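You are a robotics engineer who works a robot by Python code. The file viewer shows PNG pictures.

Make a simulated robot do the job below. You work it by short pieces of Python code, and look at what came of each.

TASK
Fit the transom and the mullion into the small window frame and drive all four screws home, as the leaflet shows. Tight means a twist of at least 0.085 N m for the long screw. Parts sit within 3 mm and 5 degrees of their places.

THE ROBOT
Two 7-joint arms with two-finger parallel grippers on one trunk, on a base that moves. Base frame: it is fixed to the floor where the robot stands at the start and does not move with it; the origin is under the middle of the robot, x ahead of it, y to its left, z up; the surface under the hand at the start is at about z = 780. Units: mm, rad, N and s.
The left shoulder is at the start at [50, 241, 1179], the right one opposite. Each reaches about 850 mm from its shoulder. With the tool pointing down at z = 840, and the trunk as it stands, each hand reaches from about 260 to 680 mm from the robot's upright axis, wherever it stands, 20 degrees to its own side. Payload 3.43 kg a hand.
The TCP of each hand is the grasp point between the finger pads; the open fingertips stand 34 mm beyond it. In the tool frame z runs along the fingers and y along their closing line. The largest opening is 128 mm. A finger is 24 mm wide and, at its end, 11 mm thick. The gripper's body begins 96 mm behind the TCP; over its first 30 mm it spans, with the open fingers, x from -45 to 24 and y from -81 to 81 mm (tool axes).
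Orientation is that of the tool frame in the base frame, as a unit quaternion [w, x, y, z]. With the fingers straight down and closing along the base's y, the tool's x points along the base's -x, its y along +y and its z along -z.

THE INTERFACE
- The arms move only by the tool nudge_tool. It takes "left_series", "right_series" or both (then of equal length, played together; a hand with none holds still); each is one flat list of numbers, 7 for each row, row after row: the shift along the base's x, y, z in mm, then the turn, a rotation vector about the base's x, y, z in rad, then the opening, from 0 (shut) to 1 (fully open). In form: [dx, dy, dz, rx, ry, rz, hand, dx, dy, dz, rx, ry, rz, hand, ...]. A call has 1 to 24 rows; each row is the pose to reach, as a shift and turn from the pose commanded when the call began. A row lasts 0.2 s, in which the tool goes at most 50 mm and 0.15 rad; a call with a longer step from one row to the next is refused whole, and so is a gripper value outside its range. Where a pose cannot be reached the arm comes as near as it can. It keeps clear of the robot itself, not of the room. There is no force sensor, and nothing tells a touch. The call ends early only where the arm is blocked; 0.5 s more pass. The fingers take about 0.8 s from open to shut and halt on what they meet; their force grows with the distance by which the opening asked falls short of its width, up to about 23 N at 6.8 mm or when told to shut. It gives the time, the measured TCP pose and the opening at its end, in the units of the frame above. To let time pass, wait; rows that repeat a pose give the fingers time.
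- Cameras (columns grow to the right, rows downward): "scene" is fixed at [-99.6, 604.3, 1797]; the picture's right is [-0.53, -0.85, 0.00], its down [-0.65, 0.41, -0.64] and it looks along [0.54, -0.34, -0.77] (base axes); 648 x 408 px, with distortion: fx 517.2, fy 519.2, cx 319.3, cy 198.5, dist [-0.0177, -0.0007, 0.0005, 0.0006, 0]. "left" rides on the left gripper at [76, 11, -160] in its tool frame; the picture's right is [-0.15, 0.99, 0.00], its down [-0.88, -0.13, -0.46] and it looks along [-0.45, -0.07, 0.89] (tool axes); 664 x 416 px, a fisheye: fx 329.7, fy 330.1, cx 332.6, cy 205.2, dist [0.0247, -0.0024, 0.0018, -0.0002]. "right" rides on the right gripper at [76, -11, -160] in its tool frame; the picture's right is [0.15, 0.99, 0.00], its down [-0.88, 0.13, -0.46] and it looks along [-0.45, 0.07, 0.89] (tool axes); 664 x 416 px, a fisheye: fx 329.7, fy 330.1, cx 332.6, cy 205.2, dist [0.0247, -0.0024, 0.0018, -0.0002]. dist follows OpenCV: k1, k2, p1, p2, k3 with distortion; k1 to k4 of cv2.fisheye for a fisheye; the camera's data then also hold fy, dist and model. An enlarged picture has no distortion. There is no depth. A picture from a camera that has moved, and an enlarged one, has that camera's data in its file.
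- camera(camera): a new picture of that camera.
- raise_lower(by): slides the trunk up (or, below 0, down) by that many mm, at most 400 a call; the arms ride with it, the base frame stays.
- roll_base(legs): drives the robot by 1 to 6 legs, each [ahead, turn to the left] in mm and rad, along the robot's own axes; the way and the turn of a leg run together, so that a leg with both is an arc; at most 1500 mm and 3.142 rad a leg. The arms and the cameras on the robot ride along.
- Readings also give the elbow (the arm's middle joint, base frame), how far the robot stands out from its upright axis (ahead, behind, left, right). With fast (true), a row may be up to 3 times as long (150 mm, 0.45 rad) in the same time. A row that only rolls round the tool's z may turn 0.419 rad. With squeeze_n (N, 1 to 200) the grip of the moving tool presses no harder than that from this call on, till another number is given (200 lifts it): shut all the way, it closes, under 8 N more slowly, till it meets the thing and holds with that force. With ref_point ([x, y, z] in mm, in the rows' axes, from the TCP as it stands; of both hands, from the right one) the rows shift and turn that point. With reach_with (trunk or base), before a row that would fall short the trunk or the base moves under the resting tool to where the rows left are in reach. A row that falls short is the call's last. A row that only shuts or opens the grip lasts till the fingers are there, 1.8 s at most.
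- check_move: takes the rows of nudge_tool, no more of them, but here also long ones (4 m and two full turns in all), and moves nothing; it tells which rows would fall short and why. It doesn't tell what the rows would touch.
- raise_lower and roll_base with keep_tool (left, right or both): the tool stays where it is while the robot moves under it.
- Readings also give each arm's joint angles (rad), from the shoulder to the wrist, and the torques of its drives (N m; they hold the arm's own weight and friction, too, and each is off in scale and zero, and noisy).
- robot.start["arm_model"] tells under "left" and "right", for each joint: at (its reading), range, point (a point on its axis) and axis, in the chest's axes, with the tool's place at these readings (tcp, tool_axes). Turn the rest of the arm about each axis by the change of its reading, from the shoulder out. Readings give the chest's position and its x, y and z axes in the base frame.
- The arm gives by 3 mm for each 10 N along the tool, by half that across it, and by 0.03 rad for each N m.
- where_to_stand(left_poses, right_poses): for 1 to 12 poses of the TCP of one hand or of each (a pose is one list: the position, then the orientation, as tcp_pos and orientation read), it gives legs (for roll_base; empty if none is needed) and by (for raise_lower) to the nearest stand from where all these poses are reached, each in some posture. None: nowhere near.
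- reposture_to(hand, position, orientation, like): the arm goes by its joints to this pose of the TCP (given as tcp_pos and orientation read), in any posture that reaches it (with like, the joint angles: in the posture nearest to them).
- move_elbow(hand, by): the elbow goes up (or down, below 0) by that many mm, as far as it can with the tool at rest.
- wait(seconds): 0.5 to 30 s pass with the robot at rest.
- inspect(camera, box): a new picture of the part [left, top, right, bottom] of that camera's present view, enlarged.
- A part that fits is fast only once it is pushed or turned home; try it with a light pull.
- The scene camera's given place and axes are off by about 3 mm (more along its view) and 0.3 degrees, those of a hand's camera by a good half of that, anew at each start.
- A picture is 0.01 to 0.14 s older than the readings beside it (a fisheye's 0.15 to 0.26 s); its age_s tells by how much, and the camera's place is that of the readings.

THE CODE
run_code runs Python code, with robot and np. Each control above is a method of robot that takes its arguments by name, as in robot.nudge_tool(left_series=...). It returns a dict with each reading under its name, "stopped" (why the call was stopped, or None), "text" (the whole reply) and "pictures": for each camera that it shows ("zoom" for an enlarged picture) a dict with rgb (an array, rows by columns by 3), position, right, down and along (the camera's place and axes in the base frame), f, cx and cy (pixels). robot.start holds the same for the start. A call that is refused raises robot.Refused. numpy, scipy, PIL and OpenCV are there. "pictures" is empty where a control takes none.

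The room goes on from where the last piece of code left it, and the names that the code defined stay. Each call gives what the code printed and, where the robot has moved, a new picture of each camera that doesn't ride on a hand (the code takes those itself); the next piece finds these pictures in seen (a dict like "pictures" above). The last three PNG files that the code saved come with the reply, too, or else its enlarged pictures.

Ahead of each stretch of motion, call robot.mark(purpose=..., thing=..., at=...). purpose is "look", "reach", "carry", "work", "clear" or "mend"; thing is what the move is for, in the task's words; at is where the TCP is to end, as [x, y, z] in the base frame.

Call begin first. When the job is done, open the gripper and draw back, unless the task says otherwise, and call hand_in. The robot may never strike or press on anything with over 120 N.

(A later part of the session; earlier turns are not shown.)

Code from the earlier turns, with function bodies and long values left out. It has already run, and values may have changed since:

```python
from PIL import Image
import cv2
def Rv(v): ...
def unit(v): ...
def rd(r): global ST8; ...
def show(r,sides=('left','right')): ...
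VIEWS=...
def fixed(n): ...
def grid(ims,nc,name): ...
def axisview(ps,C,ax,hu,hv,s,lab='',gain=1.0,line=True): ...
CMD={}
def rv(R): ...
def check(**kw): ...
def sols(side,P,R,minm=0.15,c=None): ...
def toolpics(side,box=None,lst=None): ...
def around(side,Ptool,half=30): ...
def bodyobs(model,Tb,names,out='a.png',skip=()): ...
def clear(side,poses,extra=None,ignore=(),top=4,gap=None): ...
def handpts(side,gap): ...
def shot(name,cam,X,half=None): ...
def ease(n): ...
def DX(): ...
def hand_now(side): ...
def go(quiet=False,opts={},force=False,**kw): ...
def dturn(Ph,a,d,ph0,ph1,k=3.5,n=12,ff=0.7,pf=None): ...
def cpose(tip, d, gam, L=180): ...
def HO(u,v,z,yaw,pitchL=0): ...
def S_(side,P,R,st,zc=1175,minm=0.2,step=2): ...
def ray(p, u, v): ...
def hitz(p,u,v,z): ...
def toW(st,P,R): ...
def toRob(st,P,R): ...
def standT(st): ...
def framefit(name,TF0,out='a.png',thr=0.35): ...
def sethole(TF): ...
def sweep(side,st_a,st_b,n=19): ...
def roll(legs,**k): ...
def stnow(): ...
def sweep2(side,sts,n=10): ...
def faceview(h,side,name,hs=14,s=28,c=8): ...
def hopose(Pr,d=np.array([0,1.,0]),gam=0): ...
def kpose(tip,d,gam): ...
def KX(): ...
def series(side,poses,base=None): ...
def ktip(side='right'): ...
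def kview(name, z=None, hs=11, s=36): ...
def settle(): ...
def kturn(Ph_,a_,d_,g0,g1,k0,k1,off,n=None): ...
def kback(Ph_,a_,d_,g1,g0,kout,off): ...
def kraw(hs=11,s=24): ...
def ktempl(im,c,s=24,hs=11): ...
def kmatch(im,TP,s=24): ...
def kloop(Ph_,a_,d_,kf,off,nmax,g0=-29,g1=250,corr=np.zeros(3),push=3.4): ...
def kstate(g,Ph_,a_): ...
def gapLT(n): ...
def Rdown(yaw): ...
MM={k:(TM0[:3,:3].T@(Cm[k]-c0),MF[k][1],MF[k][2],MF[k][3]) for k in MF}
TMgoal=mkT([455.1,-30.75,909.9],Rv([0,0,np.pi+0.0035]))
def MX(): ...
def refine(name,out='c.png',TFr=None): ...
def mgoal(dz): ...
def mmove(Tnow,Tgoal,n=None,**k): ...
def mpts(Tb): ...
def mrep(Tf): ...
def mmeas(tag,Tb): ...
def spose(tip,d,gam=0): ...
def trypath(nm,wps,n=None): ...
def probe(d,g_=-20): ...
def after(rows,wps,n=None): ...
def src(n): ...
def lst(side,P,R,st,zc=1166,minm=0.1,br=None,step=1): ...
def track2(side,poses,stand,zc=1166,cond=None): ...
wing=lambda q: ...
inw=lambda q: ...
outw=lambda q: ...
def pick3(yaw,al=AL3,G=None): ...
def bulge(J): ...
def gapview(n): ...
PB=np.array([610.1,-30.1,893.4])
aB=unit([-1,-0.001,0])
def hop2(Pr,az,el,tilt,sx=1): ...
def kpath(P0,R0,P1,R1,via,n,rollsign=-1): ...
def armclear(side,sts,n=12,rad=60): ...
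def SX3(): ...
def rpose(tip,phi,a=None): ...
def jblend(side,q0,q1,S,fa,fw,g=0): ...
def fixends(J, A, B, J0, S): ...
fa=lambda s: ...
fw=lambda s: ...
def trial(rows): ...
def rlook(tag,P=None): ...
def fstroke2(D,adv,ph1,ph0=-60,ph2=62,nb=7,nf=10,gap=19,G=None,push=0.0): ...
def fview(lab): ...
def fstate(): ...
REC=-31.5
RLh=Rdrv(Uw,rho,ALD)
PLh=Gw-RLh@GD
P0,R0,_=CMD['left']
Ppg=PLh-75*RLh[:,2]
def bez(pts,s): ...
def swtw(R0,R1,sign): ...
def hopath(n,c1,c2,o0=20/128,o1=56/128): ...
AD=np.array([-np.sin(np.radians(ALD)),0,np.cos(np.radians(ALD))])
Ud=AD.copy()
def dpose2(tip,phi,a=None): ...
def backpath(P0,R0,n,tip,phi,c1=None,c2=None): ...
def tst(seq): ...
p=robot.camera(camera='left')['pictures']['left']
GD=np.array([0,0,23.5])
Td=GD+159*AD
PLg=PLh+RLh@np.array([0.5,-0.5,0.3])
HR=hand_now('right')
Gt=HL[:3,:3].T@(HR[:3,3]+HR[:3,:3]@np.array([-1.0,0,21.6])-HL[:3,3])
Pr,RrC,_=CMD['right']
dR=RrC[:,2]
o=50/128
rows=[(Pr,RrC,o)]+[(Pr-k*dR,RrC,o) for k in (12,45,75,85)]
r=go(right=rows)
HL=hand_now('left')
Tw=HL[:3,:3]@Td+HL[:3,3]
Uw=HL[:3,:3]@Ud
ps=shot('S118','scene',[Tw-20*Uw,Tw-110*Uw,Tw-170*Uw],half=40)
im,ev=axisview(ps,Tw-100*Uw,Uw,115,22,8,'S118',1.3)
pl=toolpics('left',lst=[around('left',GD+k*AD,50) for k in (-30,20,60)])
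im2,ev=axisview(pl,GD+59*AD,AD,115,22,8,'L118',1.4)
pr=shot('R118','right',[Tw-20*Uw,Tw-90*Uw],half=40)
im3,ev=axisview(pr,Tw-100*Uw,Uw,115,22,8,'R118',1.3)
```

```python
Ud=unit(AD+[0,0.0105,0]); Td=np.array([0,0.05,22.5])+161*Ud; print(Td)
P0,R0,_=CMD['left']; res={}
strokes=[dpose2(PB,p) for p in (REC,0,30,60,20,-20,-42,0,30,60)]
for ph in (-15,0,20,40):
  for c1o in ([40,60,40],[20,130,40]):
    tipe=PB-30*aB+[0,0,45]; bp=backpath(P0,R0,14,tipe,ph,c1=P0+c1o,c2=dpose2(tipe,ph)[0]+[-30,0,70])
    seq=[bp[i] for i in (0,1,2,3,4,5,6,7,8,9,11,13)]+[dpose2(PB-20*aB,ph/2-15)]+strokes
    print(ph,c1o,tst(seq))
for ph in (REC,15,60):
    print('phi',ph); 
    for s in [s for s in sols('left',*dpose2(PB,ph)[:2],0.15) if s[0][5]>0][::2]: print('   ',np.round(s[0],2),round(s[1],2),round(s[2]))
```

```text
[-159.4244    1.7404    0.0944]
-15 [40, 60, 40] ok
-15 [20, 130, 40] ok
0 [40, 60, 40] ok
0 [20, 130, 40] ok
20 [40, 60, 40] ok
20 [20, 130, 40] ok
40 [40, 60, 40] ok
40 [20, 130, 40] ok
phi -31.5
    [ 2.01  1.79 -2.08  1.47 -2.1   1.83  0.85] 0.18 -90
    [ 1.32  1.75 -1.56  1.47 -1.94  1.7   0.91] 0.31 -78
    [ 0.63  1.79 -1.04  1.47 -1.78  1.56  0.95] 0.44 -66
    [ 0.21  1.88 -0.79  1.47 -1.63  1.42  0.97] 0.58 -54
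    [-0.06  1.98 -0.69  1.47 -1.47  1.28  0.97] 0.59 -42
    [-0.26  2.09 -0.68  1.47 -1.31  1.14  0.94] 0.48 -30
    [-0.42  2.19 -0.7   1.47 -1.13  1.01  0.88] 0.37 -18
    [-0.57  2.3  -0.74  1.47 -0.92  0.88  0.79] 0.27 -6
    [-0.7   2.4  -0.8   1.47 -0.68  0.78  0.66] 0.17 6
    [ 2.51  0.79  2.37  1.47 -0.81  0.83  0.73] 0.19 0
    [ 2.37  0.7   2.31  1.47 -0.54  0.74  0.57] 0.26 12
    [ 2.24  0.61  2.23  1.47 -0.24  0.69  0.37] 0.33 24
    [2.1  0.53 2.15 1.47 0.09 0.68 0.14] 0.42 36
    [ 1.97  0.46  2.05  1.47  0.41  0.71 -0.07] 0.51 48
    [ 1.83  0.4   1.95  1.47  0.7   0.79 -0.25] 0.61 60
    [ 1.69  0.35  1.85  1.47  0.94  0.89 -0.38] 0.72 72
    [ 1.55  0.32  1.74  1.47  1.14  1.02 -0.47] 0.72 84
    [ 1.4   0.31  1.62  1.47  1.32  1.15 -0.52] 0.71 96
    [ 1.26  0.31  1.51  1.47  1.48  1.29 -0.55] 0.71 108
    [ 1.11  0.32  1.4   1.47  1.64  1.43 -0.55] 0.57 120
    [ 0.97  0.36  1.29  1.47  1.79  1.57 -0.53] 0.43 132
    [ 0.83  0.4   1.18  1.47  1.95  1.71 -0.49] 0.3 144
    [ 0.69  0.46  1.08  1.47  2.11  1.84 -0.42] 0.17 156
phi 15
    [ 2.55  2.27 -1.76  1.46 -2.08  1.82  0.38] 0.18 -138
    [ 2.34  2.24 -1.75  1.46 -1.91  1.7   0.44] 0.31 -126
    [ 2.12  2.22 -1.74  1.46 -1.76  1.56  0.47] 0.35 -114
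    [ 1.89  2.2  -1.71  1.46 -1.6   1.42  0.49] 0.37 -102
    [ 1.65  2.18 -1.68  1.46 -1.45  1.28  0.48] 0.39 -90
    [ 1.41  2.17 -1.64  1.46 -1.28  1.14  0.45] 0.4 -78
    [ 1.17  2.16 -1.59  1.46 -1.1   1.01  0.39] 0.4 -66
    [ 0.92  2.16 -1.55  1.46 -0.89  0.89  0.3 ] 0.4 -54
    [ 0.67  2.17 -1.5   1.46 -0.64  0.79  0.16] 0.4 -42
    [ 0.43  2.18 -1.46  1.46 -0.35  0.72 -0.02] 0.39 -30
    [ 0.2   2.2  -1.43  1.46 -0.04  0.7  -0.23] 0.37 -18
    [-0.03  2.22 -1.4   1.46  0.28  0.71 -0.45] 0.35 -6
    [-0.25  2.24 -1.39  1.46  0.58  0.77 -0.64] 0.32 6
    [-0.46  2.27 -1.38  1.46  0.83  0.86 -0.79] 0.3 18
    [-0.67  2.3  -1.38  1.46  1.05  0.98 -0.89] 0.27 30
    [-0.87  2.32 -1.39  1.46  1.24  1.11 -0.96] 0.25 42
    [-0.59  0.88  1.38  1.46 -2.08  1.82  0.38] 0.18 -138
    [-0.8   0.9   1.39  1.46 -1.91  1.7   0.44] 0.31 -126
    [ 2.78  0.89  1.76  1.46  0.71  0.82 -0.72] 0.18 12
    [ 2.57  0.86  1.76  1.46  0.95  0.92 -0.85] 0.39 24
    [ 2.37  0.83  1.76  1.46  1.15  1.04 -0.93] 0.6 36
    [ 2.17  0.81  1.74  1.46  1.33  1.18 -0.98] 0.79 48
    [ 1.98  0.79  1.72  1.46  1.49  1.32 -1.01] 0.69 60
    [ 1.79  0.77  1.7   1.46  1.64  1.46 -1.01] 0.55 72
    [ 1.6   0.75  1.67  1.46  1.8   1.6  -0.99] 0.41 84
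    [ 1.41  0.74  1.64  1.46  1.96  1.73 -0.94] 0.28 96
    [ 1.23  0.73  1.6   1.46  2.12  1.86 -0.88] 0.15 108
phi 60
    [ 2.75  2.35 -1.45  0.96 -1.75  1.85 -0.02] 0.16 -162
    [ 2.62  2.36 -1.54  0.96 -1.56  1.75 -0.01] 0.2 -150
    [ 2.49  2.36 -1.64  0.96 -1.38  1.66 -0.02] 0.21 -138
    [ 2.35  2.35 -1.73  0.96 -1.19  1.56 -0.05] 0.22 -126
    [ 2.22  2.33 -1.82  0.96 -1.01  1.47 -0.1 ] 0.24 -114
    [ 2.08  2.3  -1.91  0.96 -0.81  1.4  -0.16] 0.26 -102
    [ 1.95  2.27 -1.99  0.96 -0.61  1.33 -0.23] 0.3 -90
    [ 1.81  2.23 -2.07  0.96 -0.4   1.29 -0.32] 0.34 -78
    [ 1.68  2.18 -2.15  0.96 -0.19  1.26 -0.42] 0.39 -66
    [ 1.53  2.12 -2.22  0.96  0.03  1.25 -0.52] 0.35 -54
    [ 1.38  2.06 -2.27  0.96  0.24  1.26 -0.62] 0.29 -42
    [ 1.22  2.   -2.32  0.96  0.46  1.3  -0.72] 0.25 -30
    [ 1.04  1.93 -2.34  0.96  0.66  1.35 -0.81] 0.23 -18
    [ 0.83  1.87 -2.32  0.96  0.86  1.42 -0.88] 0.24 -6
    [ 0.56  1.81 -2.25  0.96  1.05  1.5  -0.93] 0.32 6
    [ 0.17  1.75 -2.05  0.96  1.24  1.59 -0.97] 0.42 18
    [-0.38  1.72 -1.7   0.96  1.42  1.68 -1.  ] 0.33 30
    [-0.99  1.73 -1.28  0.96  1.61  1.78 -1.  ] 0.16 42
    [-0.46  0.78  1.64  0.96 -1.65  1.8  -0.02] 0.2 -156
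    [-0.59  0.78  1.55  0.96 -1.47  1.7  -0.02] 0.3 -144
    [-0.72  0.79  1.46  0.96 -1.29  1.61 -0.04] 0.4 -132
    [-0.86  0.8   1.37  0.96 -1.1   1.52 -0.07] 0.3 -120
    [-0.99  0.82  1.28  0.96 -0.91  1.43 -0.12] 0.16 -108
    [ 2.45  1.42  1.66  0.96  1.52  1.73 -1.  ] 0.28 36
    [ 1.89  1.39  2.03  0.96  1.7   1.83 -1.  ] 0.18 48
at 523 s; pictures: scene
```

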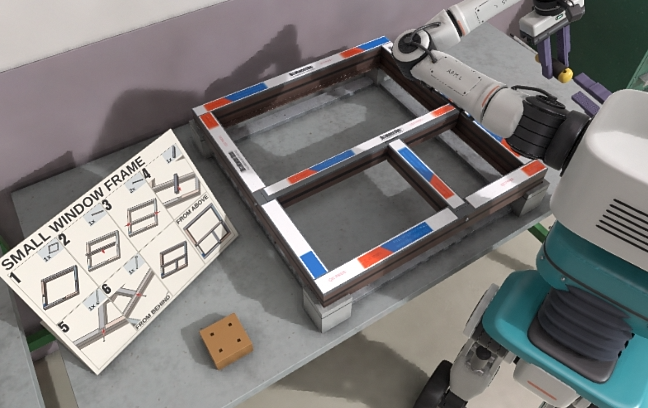

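```python
PH=PB+np.array([0,-0.4,0.1]); kfB=-4.3   # head face, along aB
tipe=PH-32*aB+[0,0,45]; bp=backpath(P0,R0,14,tipe,-5,c1=P0+[20,130,40],c2=dpose2(tipe,-5)[0]+[-30,0,70])[:-1]
Lrows=bp+[dpose2(PH-30*aB+[0,0,38],-8),dpose2(PH-24*aB+[0,0,18],-17),dpose2(PH-19*aB+[0,0,5],-26),dpose2(PH-16*aB,-31),dpose2(PH-15*aB,REC)]
clear('left',Lrows,DX(),gap=33)
def Rlook(az,el):
    z=np.array([np.cos(np.radians(az))*np.cos(np.radians(el)),np.sin(np.radians(az))*np.cos(np.radians(el)),np.sin(np.radians(el))]); x=unit(np.array([0,0,1.])-z*z[2]); return np.array([x,np.cross(z,x),z]).T
Rwt=Rlook(42,-20); Pwt=np.array([415,-335,1070.]); cam=Pwt+Rwt@[76,-11,-160]; print('cam',np.round(cam),'target in tool',np.round(Rwt.T@(PH-15*aB-cam)))
Pr,RrC,o=CMD['right']; n=len(Lrows); S=np.r_[np.zeros(5),ease(10),np.ones(n-15)]
Rrows=[(Pr+(Pwt-Pr)*s,Rv(rv(Rwt@RrC.T)*s)@RrC,o) for s in S]
def hh(Lr,Rr,extraL):
    out=[]
    for (P,R,g),(P2,R2,g2) in zip(Lr,Rr):
        A=handpts('left',33); A.update(extraL); B=handpts('right',50)
        out.append(round(min(np.linalg.norm((a@R.T+P)[:,None]-(b@R2.T+P2)[None],axis=2).min()-ra-rb for a,ra in A.values() for b,rb in B.values())))
    return out
print(hh(Lrows,Rrows,DX())); check(left=Lrows+[dpose2(PH,p) for p in (REC,0,30,60,10,-42)],right=Rrows+[Rrows[-1]]*6)
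for s in sols('right',Pwt,Rwt,0.3)[::4]: print(np.round(s[0],2),round(s[1],2),round(s[2]))
```

```text
[((15.6, 17), ('shaft', 'transom')), ((53.3, 13), ('handle', 'railB')), ((56.1, 17), ('shaft', 'mullion')), ((81.1, 13), ('finger', 'railB'))]
cam [ 315. -410. 1196.] target in tool [-119.  -75.  559.]
[31, 47, 79, 122, 173, 223, 248, 282, 307, 337, 336, 348, 363, 366, 332, 301, 286, 284]
every row is in reach
[ 1.8  -0.09 -1.91  1.37  0.12  0.55 -1.57] 0.31 66
[ 1.54 -0.05 -1.6   1.37 -0.61  0.62 -1.1 ] 0.36 90
[ 1.28 -0.08 -1.28  1.37 -1.13  0.82 -0.83] 0.32 114
[ 1.41 -0.05 -1.44  1.37  2.25 -0.71  2.21] 0.35 102
at 523 s; pictures: scene
```

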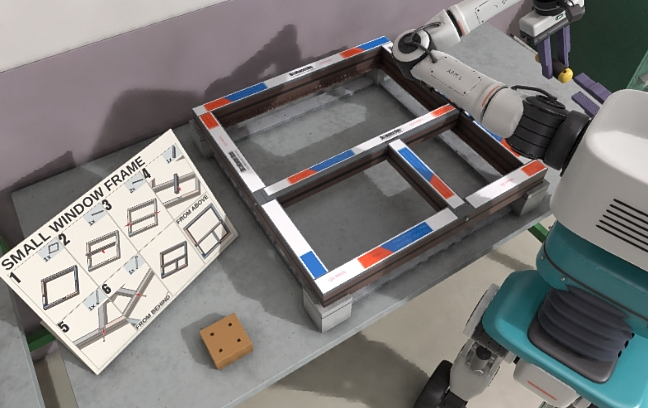

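```python
robot.mark(purpose='carry',thing='screwdriver, to the rear screw',at=[float(v) for v in Lrows[-1][0]])
r=go(left=Lrows,right=Rrows,opts=dict(fast=True)); r=settle(); show(r)
HL=hand_now('left'); print('tip',np.round(HL[:3,:3]@Td+HL[:3,3]-PH,2),np.round(HL[:3,:3]@Ud,4))
pr=robot.camera(camera='right')['pictures']['right']; Image.fromarray(cv2.resize(pr['rgb'],None,fx=2,fy=2,interpolation=cv2.INTER_CUBIC)).save('a.png')
def dlook(tag,hu=45,c=50):
    C=PH-c*aB
    ps=shot('S'+tag,'scene',[PH-25*aB,PH-75*aB],half=30); im1,ev1=axisview(ps,C,aB,hu,10,20,'S'+tag,1.5)
    pr=shot('R'+tag,'right',[PH-25*aB,PH-75*aB],half=24); im2,ev2=axisview(pr,C,aB,hu,10,20,'R'+tag,1.5); print(np.round(ev1,3),np.round(ev2,3))
    grid([im1,im2],1,'b.png')
dlook('119')
```

```text
left t 527.0 pos [784.5, -41.6, 912.6] err [1.5 0.3 0.1] [-0.0007 -0.0005 -0.0013] gap 32.5 q [0.478, 1.768, -0.906, 1.384, -1.765, 1.541, 0.901] tq [2.88, 10.89, 6.65, -1.23, -0.6, 0.68, -0.11] elbow [553.4, 38.1, 1214.3] chest [22.9, -113.3, 1170.8]
right t 527.0 pos [413.4, -333.2, 1069.8] err [-1.6  1.8 -0.2] [-0.0039 -0.0016  0.0012] gap 49.7 q [1.274, -0.084, -1.269, 1.372, -1.152, 0.833, -0.824] tq [12.93, -1.57, 7.69, 2.37, 0.55, -0.94, 0.17] elbow [-41.0, -503.7, 1084.6] chest [22.9, -113.3, 1170.8]
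t 527.5 stopped None base [23.6, -112.9, -1.219] chest [22.9, -113.3, 1170.8]
left [784.4, -41.7, 912.4] [-0.269, 0.96, -0.025, 0.065] gap 32.5 q [0.478, 1.768, -0.906, 1.384, -1.765, 1.541, 0.899] tq [3.53, 11.58, 6.28, -1.39, -0.52, 0.53, -0.16] elbow [553.4, 38.1, 1214.3]
right [413.4, -333.4, 1069.8] [-0.204, 0.765, 0.295, 0.536] gap 49.7 q [1.274, -0.084, -1.269, 1.372, -1.152, 0.833, -0.824] tq [12.93, -1.63, 7.83, 2.19, 0.54, -0.85, 0.14] elbow [-41.0, -503.7, 1084.6]
tip [16.59  0.68 -0.11] [-1.      0.0022  0.    ]
[-0.001  0.817 -0.577] [-0.001  0.628  0.778]
at 528 s; pictures: scene, a.png, b.png
```

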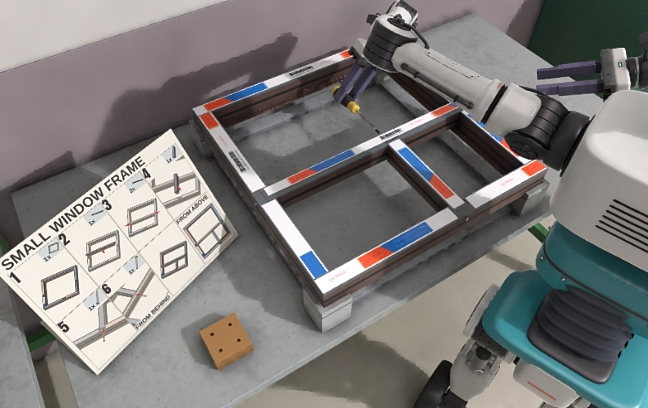

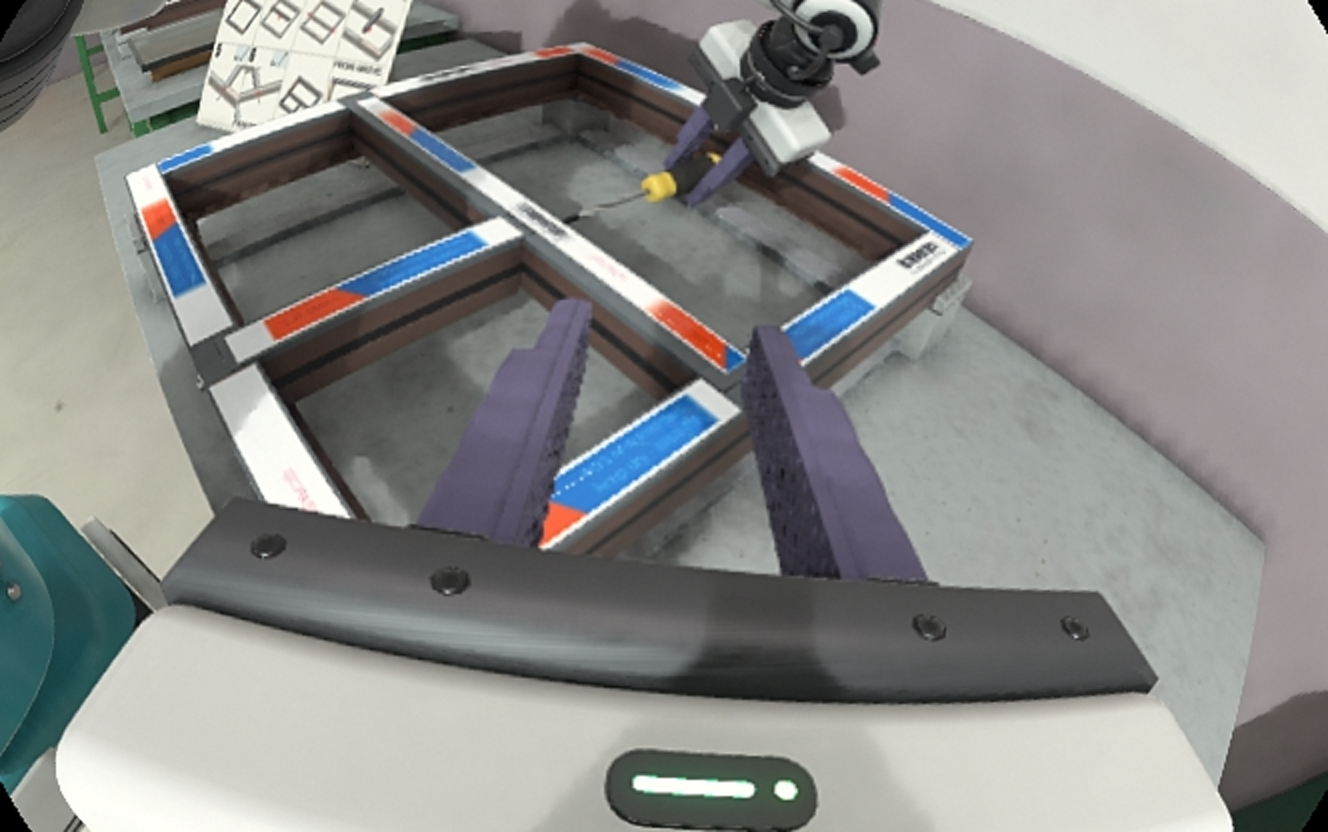

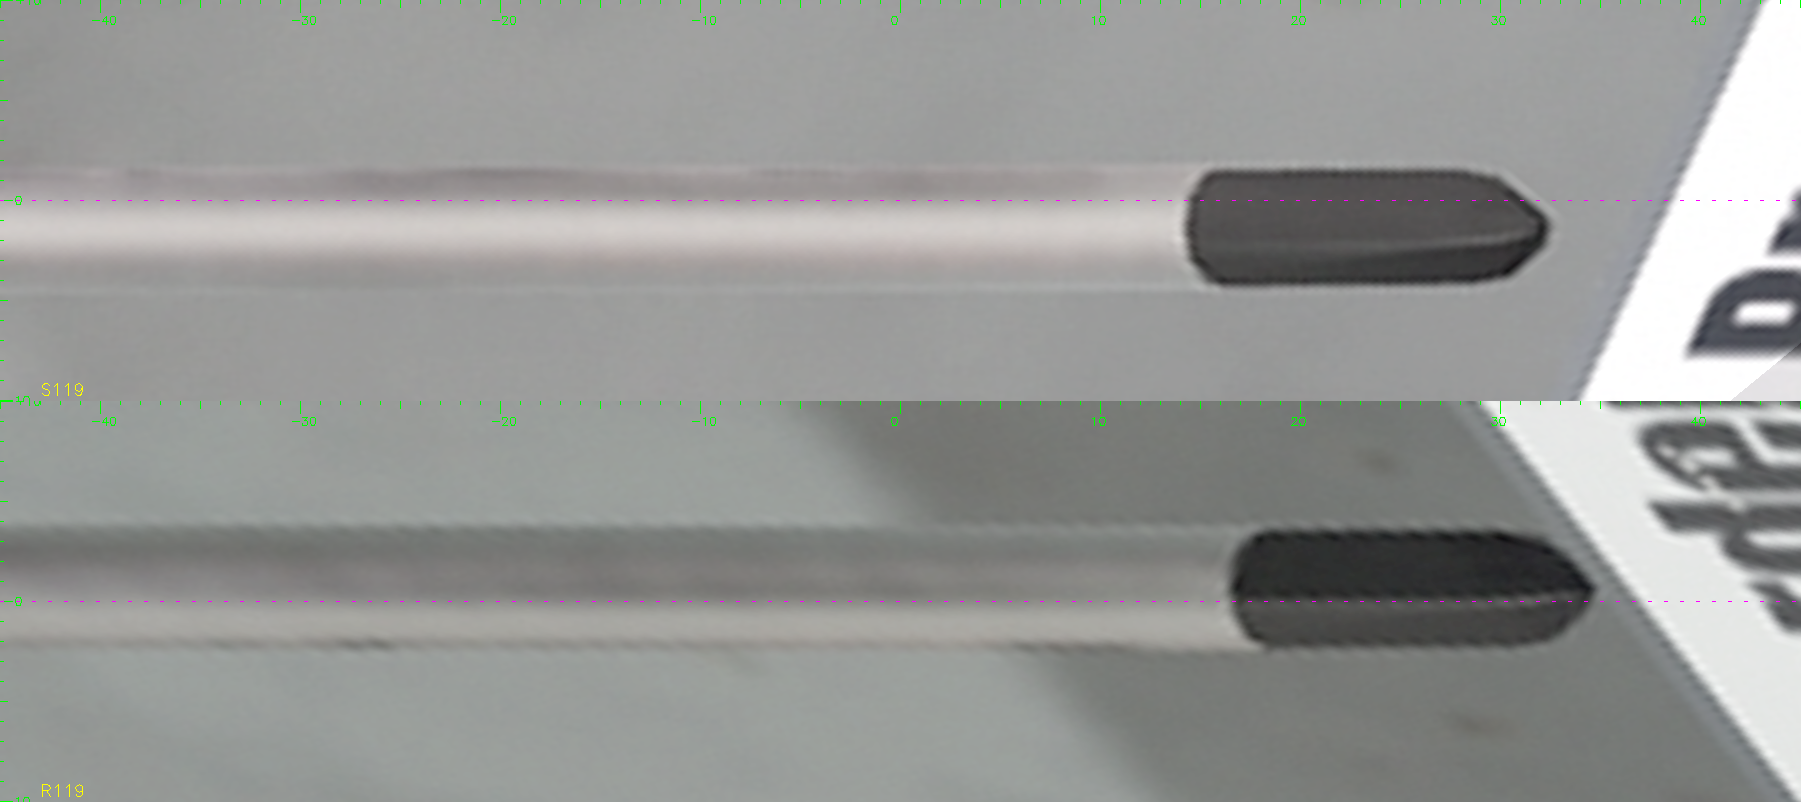

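```python
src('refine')
Xs=[TMgoal[:3,:3]@MM[k][0]+TMgoal[:3,3] for k in ('W1','W2','B1','B2')]
shot('R120','right',[np.mean(Xs,0),PH-25*aB,PH-75*aB],half=24); shot('S120','scene',[np.mean(Xs,0),PH-25*aB],half=30)
O=bodyobs({k:MM[k] for k in ('W1','W2','B1','B2')},TMgoal,['R120','S120'],'a.png')
D={}
for n,k,X,o_,C in O: D.setdefault(k,{})[n]=C
dd=np.array([v['R120']-v['S120'] for v in D.values() if len(v)==2]); print(np.round(dd,2))
```

```text
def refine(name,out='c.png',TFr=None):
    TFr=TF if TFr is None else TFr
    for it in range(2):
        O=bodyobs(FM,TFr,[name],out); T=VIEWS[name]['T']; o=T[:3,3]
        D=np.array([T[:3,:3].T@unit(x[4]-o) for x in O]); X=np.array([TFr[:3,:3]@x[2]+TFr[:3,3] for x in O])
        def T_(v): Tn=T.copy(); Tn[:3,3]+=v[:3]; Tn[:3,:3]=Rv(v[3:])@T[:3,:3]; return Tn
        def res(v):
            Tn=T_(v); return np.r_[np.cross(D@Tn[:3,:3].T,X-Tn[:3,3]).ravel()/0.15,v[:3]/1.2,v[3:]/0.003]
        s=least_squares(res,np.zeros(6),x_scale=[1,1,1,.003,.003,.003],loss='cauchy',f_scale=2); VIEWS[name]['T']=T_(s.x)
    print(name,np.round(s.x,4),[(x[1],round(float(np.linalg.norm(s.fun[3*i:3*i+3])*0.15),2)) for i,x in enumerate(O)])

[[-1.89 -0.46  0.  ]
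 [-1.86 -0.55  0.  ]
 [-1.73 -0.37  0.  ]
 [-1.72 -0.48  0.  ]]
at 528 s; pictures: a.png
```

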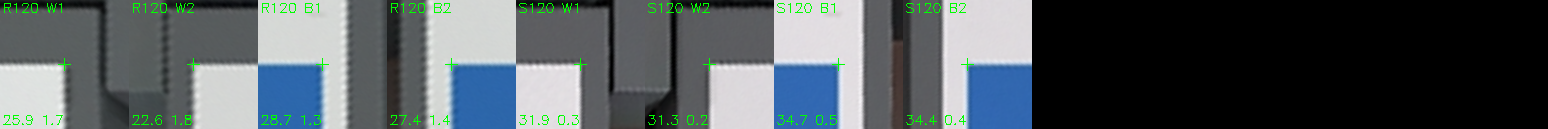

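```python
RWT=VIEWS['R120']['T'].copy(); RWT[:3,3]+=[1.85,0.47,0]
HL=hand_now('left'); Td=Td+HL[:3,:3].T@np.array([0.6,0.2,-1.3]); Ud=unit(Td-np.array([0,0.05,22.5])); print(np.round(Td,2))
PC=PH+np.array([-0.7,0,-0.3])
def dlook(tag,hu=30,c=40):
    C=PH-c*aB
    ps=shot('S'+tag,'scene',[PH-30*aB],half=34); im1,ev1=axisview(ps,C,aB,hu,8,28,'S'+tag,1.5)
    shot('R'+tag,'right',[PH-30*aB],half=28); VIEWS['R'+tag]['T']=RWT.copy(); im2,ev2=axisview(fixed('R'+tag),C,aB,hu,8,28,'R'+tag,1.5)
    grid([im1,im2],1,'b.png'); HL=hand_now('left'); lag=-rv(HL[:3,:3]@CMD['left'][1].T)@aB
    print('tip reading',np.round(HL[:3,:3]@Td+HL[:3,3]-PC,2),'lag',round(lag,4),'tq',ST8['left_joint torques'],'gap',ST8['left_finger_gap'])
rows=[dpose2(PC-k*aB,REC) for k in (11,7.5,6.5)]
robot.mark(purpose='carry',thing='screwdriver, to the rear screw',at=[float(v) for v in rows[-1][0]])
r=go(left=rows); r=settle(); dlook('121')
```

```text
[-158.99    2.24    1.38]
left t 528.5 pos [774.3, -41.8, 912.7] err [0.9 0.1 0.4] [ 0.0035 -0.0019 -0.0045] gap 32.5 q [0.476, 1.789, -0.922, 1.431, -1.747, 1.538, 0.927] tq [3.11, 11.34, 6.17, -1.23, -0.47, 0.47, -0.1] elbow [550.6, 38.2, 1222.5] chest [23.0, -113.4, 1170.8]
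tip reading [ 7.36  0.96 -0.41] lag 0.003 tq [3.15, 10.72, 6.57, -1.55, -0.55, 0.59, -0.16] gap 32.5
at 529 s; pictures: scene, b.png
```

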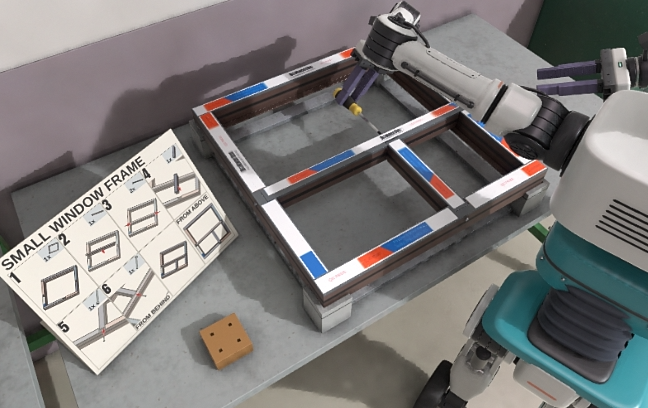

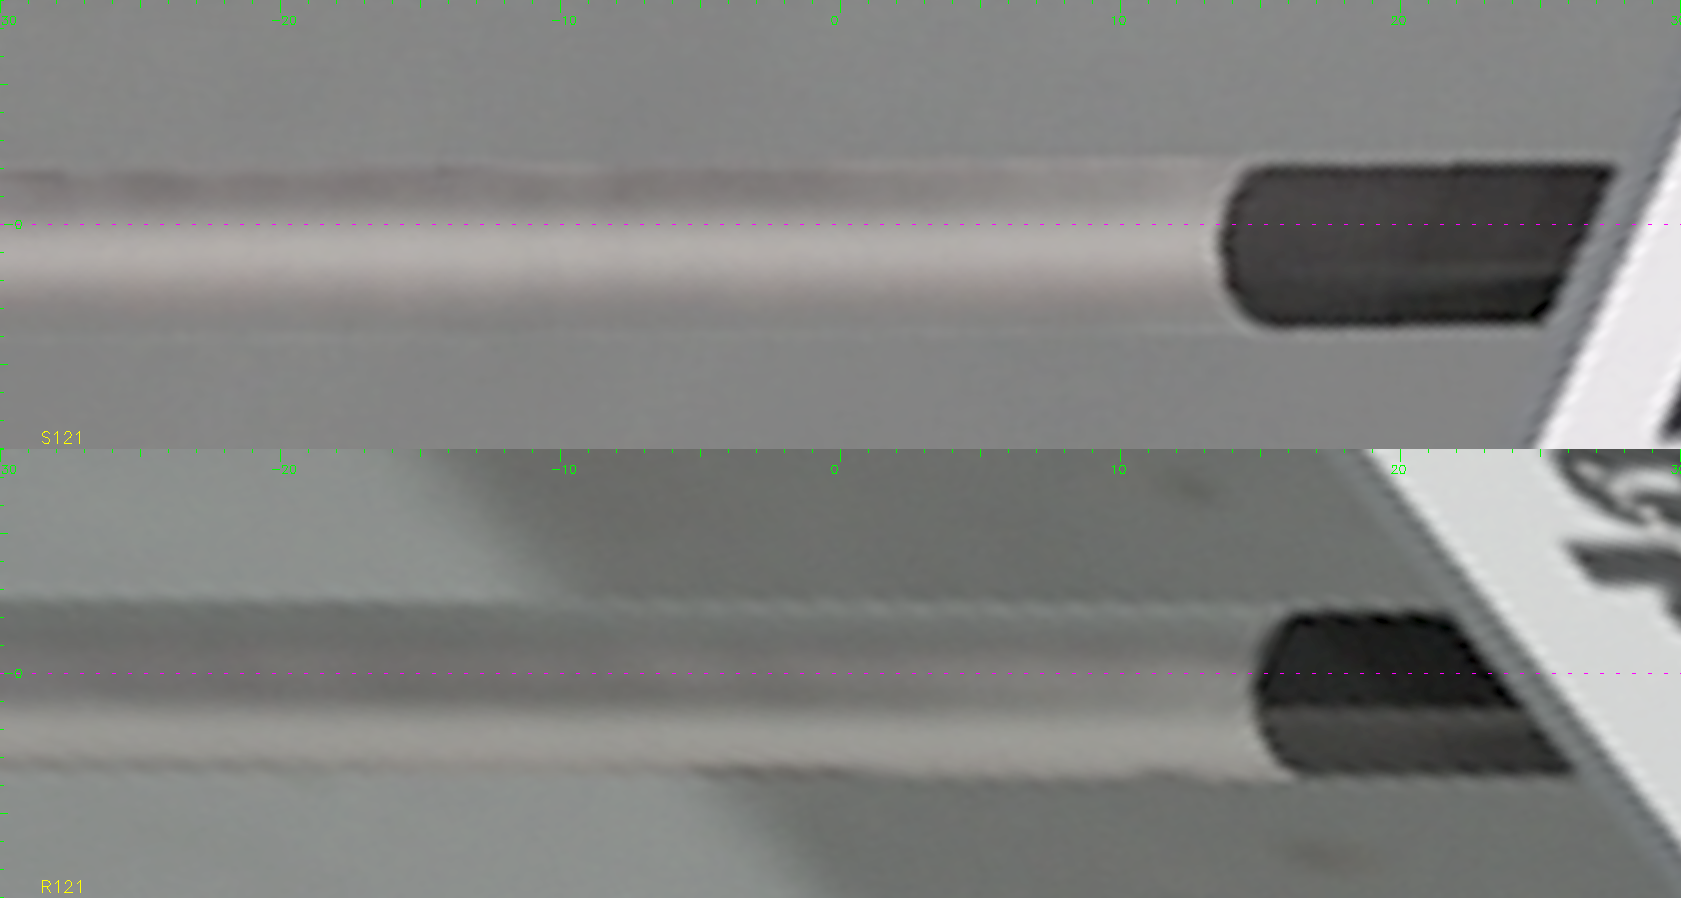

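```python
OD=np.array([0,-0.8,-0.1]); ph0=-25
rows=[dpose2(PC-5.5*aB+OD,-27),dpose2(PC-3*aB+OD,ph0),dpose2(PC-0.5*aB+OD,ph0),dpose2(PC+1.5*aB+OD,ph0+1)]
robot.mark(purpose='work',thing='rear screw, set the screwdriver in its recess',at=[float(v) for v in rows[-1][0]])
r=go(left=rows); r=settle(); dlook('122')
```

```text
left t 530.2 pos [767.4, -40.0, 913.1] err [ 2.   0.1 -0.4] [-0.0016  0.0048 -0.0034] gap 32.5 q [0.569, 1.89, -1.052, 1.492, -1.62, 1.391, 0.902] tq [1.61, 10.37, 5.65, -0.77, -0.18, 0.64, -0.15] elbow [533.2, 56.6, 1244.2] chest [23.1, -113.4, 1170.3]
tip reading [ 0.93 -0.1  -0.54] lag -0.001 tq [1.77, 9.82, 5.67, -1.1, -0.08, 1.02, -0.19] gap 32.5
at 531 s; pictures: scene, b.png
```

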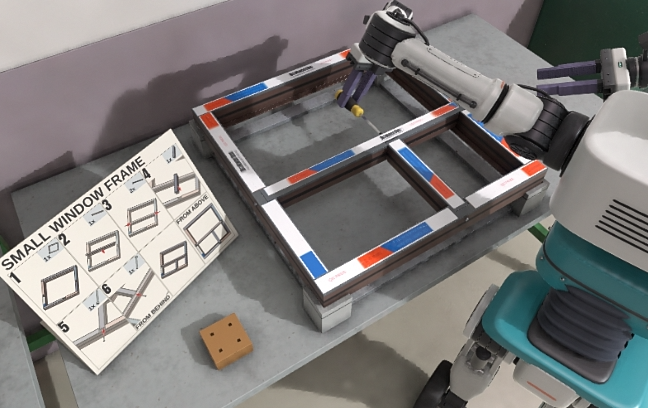

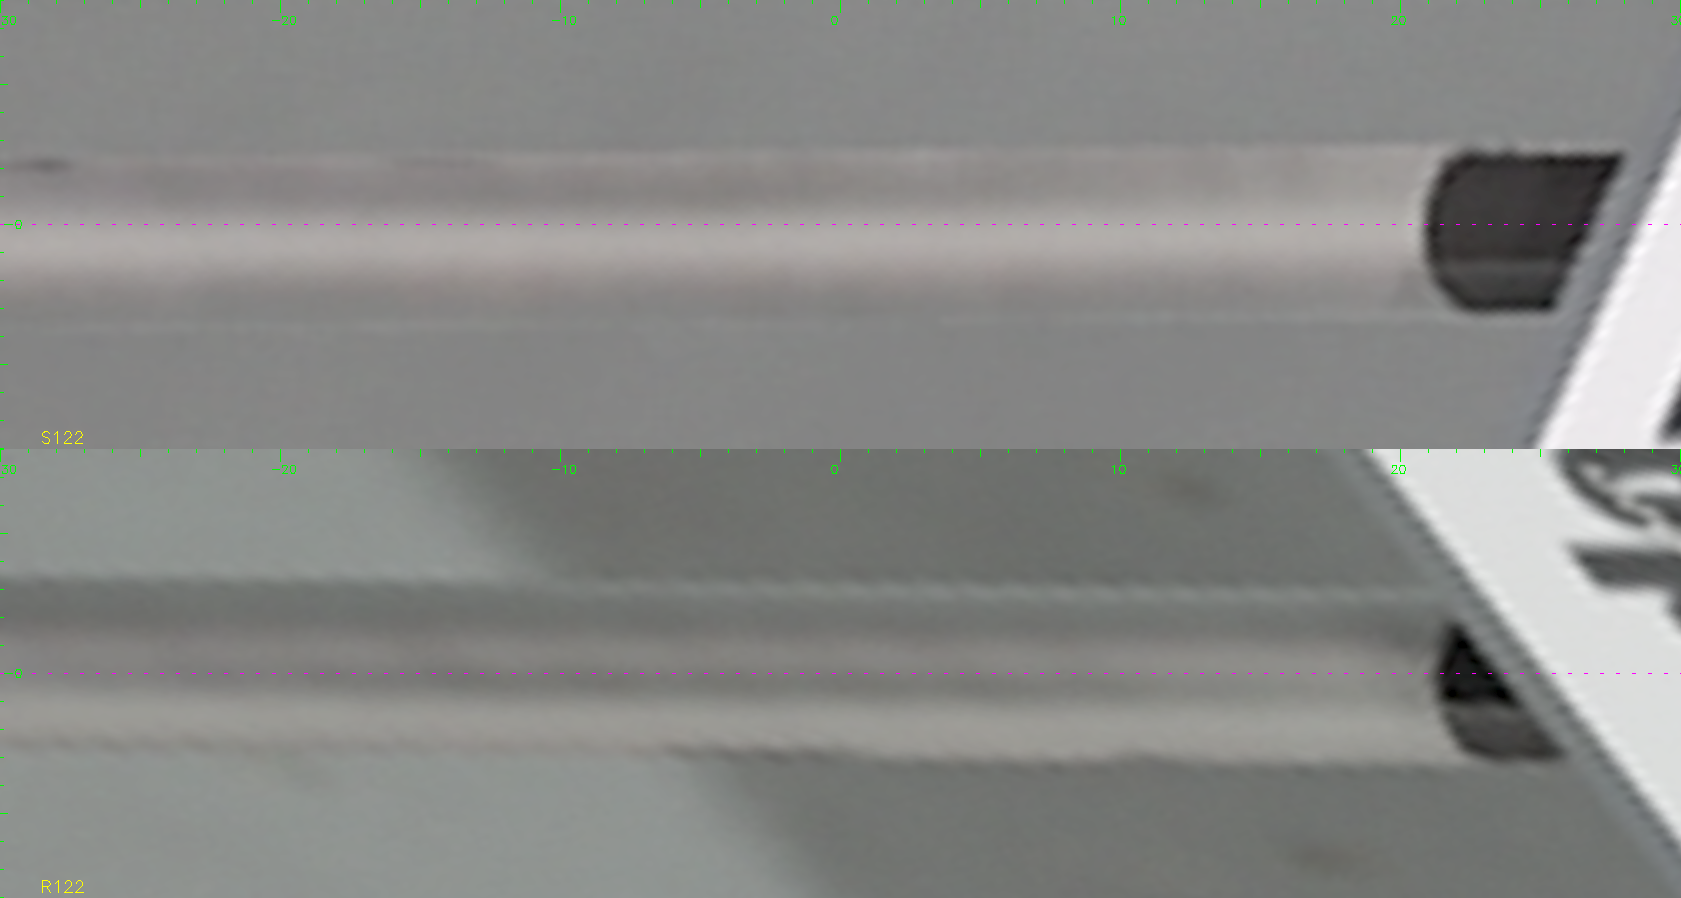

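```python
def handleview(lab):
    pl=toolpics('left',lst=[around('left',GD+k*AD,44) for k in (-28,40)]); return axisview(pl,GD+10*AD,AD,62,20,12,lab,1.4)[0]
h0=handleview('at -24'); ODs=np.array([0,-0.4,0.1])
rows=[dpose2(PC+2.2*aB+OD+(ODs-OD)*s,-24+(15+24)*s) for s in ease(7)]
robot.mark(purpose='work',thing='rear screw, with the screwdriver',at=[float(v) for v in rows[-1][0]])
r=go(left=rows); r=settle(); dlook('123'); h1=handleview('at 15'); grid([h0,h1],1,'a.png')
```

```text
left t 532.5 pos [768.3, -24.9, 915.0] err [ 3.7 -0.   0.2] [-0.0027 -0.009   0.0023] gap 32.5 q [1.04, 2.161, -1.564, 1.457, -0.993, 0.948, 0.347] tq [-1.98, 6.21, 5.72, -1.4, 0.15, 0.96, -0.39] elbow [472.7, 140.8, 1252.6] chest [23.2, -113.5, 1170.3]
tip reading [ 0.72 -1.45 -1.37] lag -0.0027 tq [-2.02, 6.37, 6.01, -1.13, 0.04, 0.8, -0.36] gap 32.5
at 533 s; pictures: scene, b.png, a.png
```

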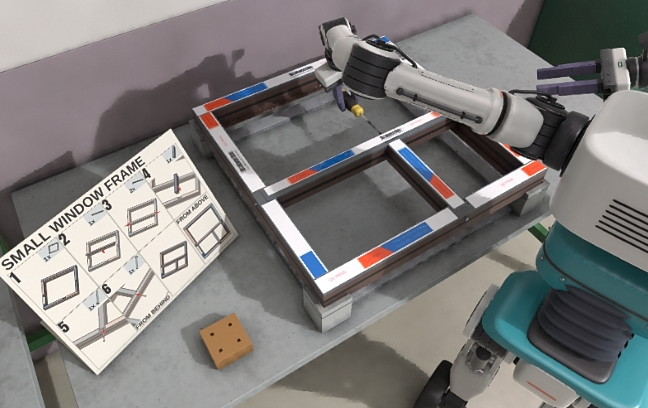

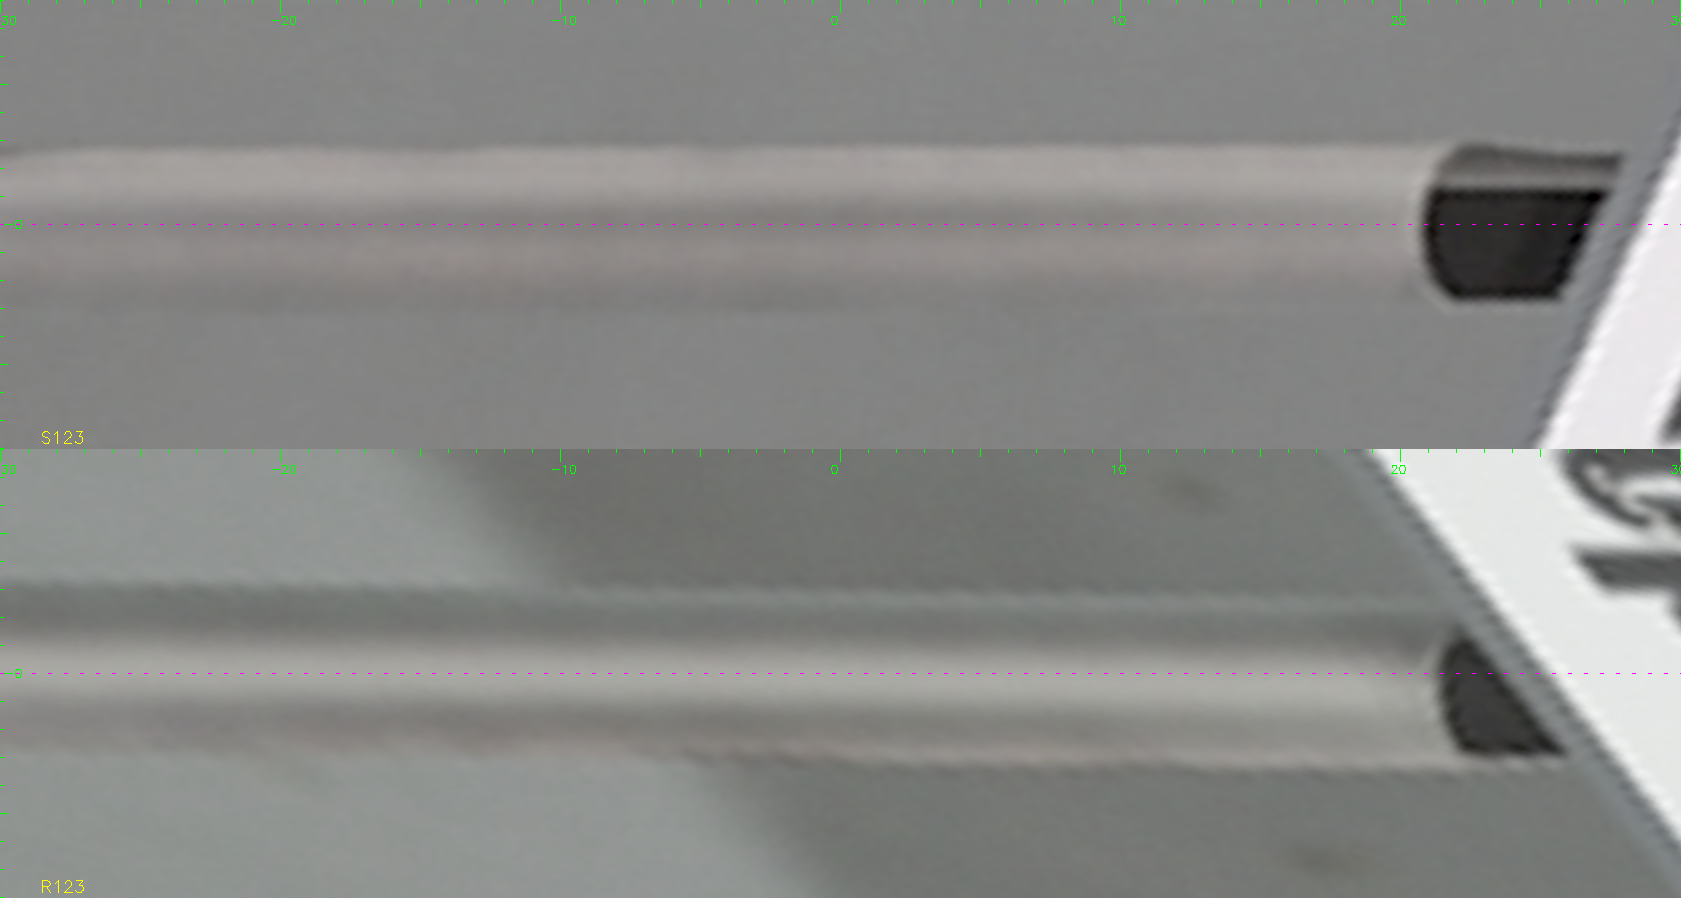

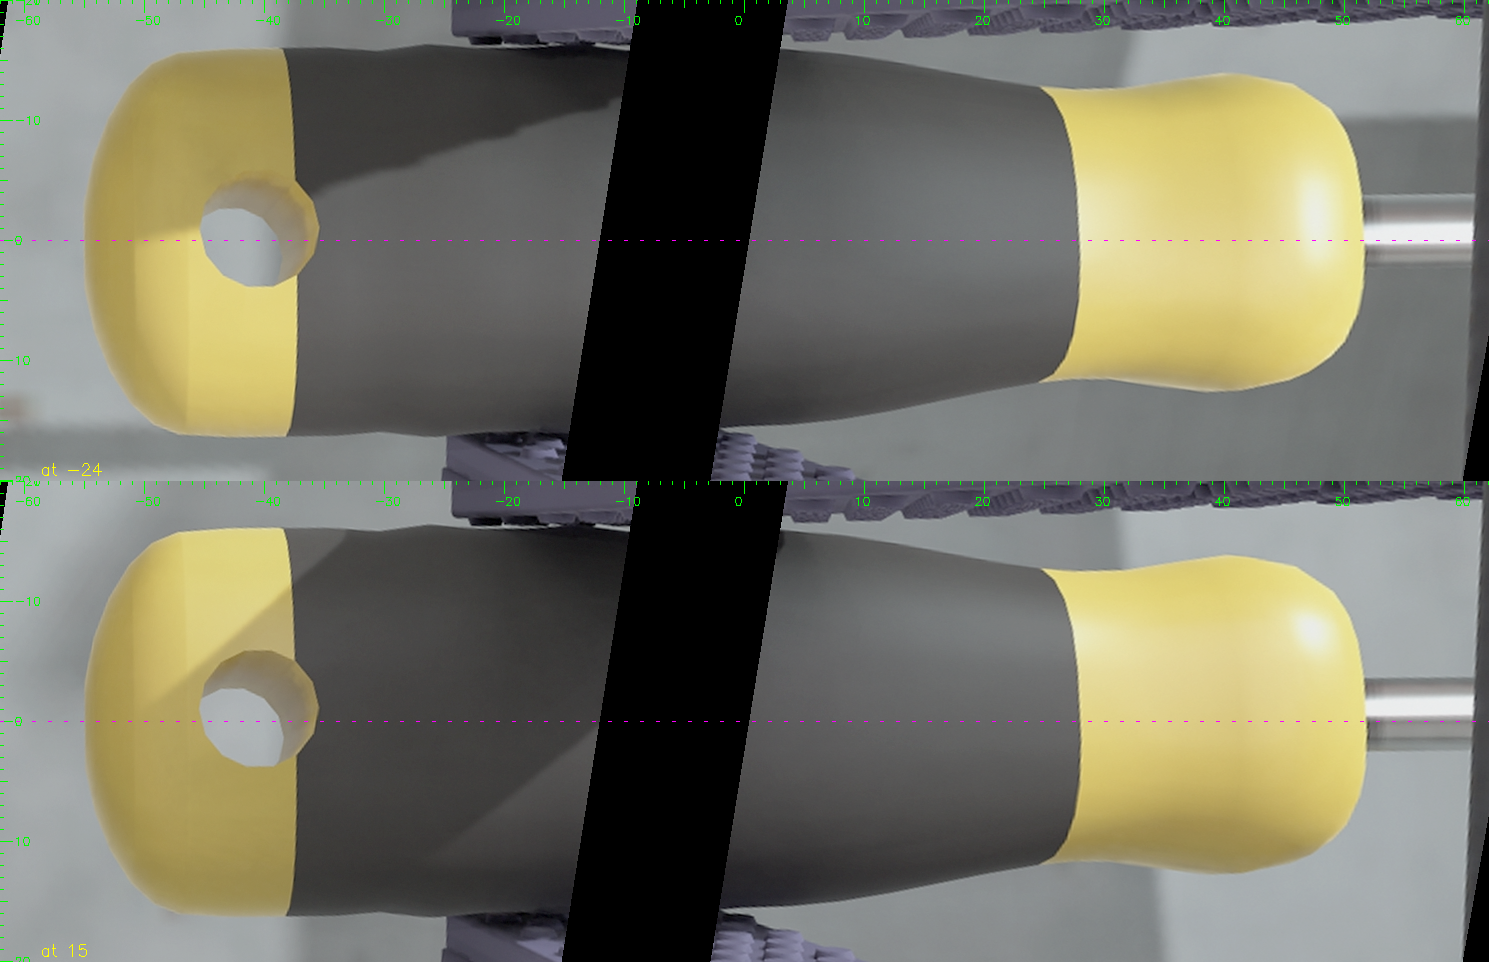

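```python
ODs=np.array([0,0.2,0.5])
rows=[dpose2(PC+2.0*aB+np.array([0,-0.4,0.1])*(1-s)+ODs*s,15+(60-15)*s) for s in ease(8)]
robot.mark(purpose='work',thing='rear screw, with the screwdriver',at=[float(v) for v in rows[-1][0]])
r=go(left=rows); r=settle(); dlook('124'); h2=handleview('at 60'); grid([h1,h2],1,'a.png')
```

```text
left t 534.8 pos [767.1, -10.5, 904.8] err [2.3 0.3 0. ] [-0.0026  0.0047  0.0052] gap 32.5 q [1.805, 2.234, -2.026, 0.976, -0.433, 1.299, -0.284] tq [-4.82, -1.89, 5.39, 1.79, 0.15, 1.67, -0.5] elbow [449.5, 170.7, 1108.5] chest [23.5, -113.0, 1159.8]
tip reading [ 0.32 -1.14  1.29] lag -0.0005 tq [-4.47, -2.09, 5.08, 1.43, 0.12, 1.88, -0.48] gap 32.5
at 535 s; pictures: scene, b.png, a.png
```

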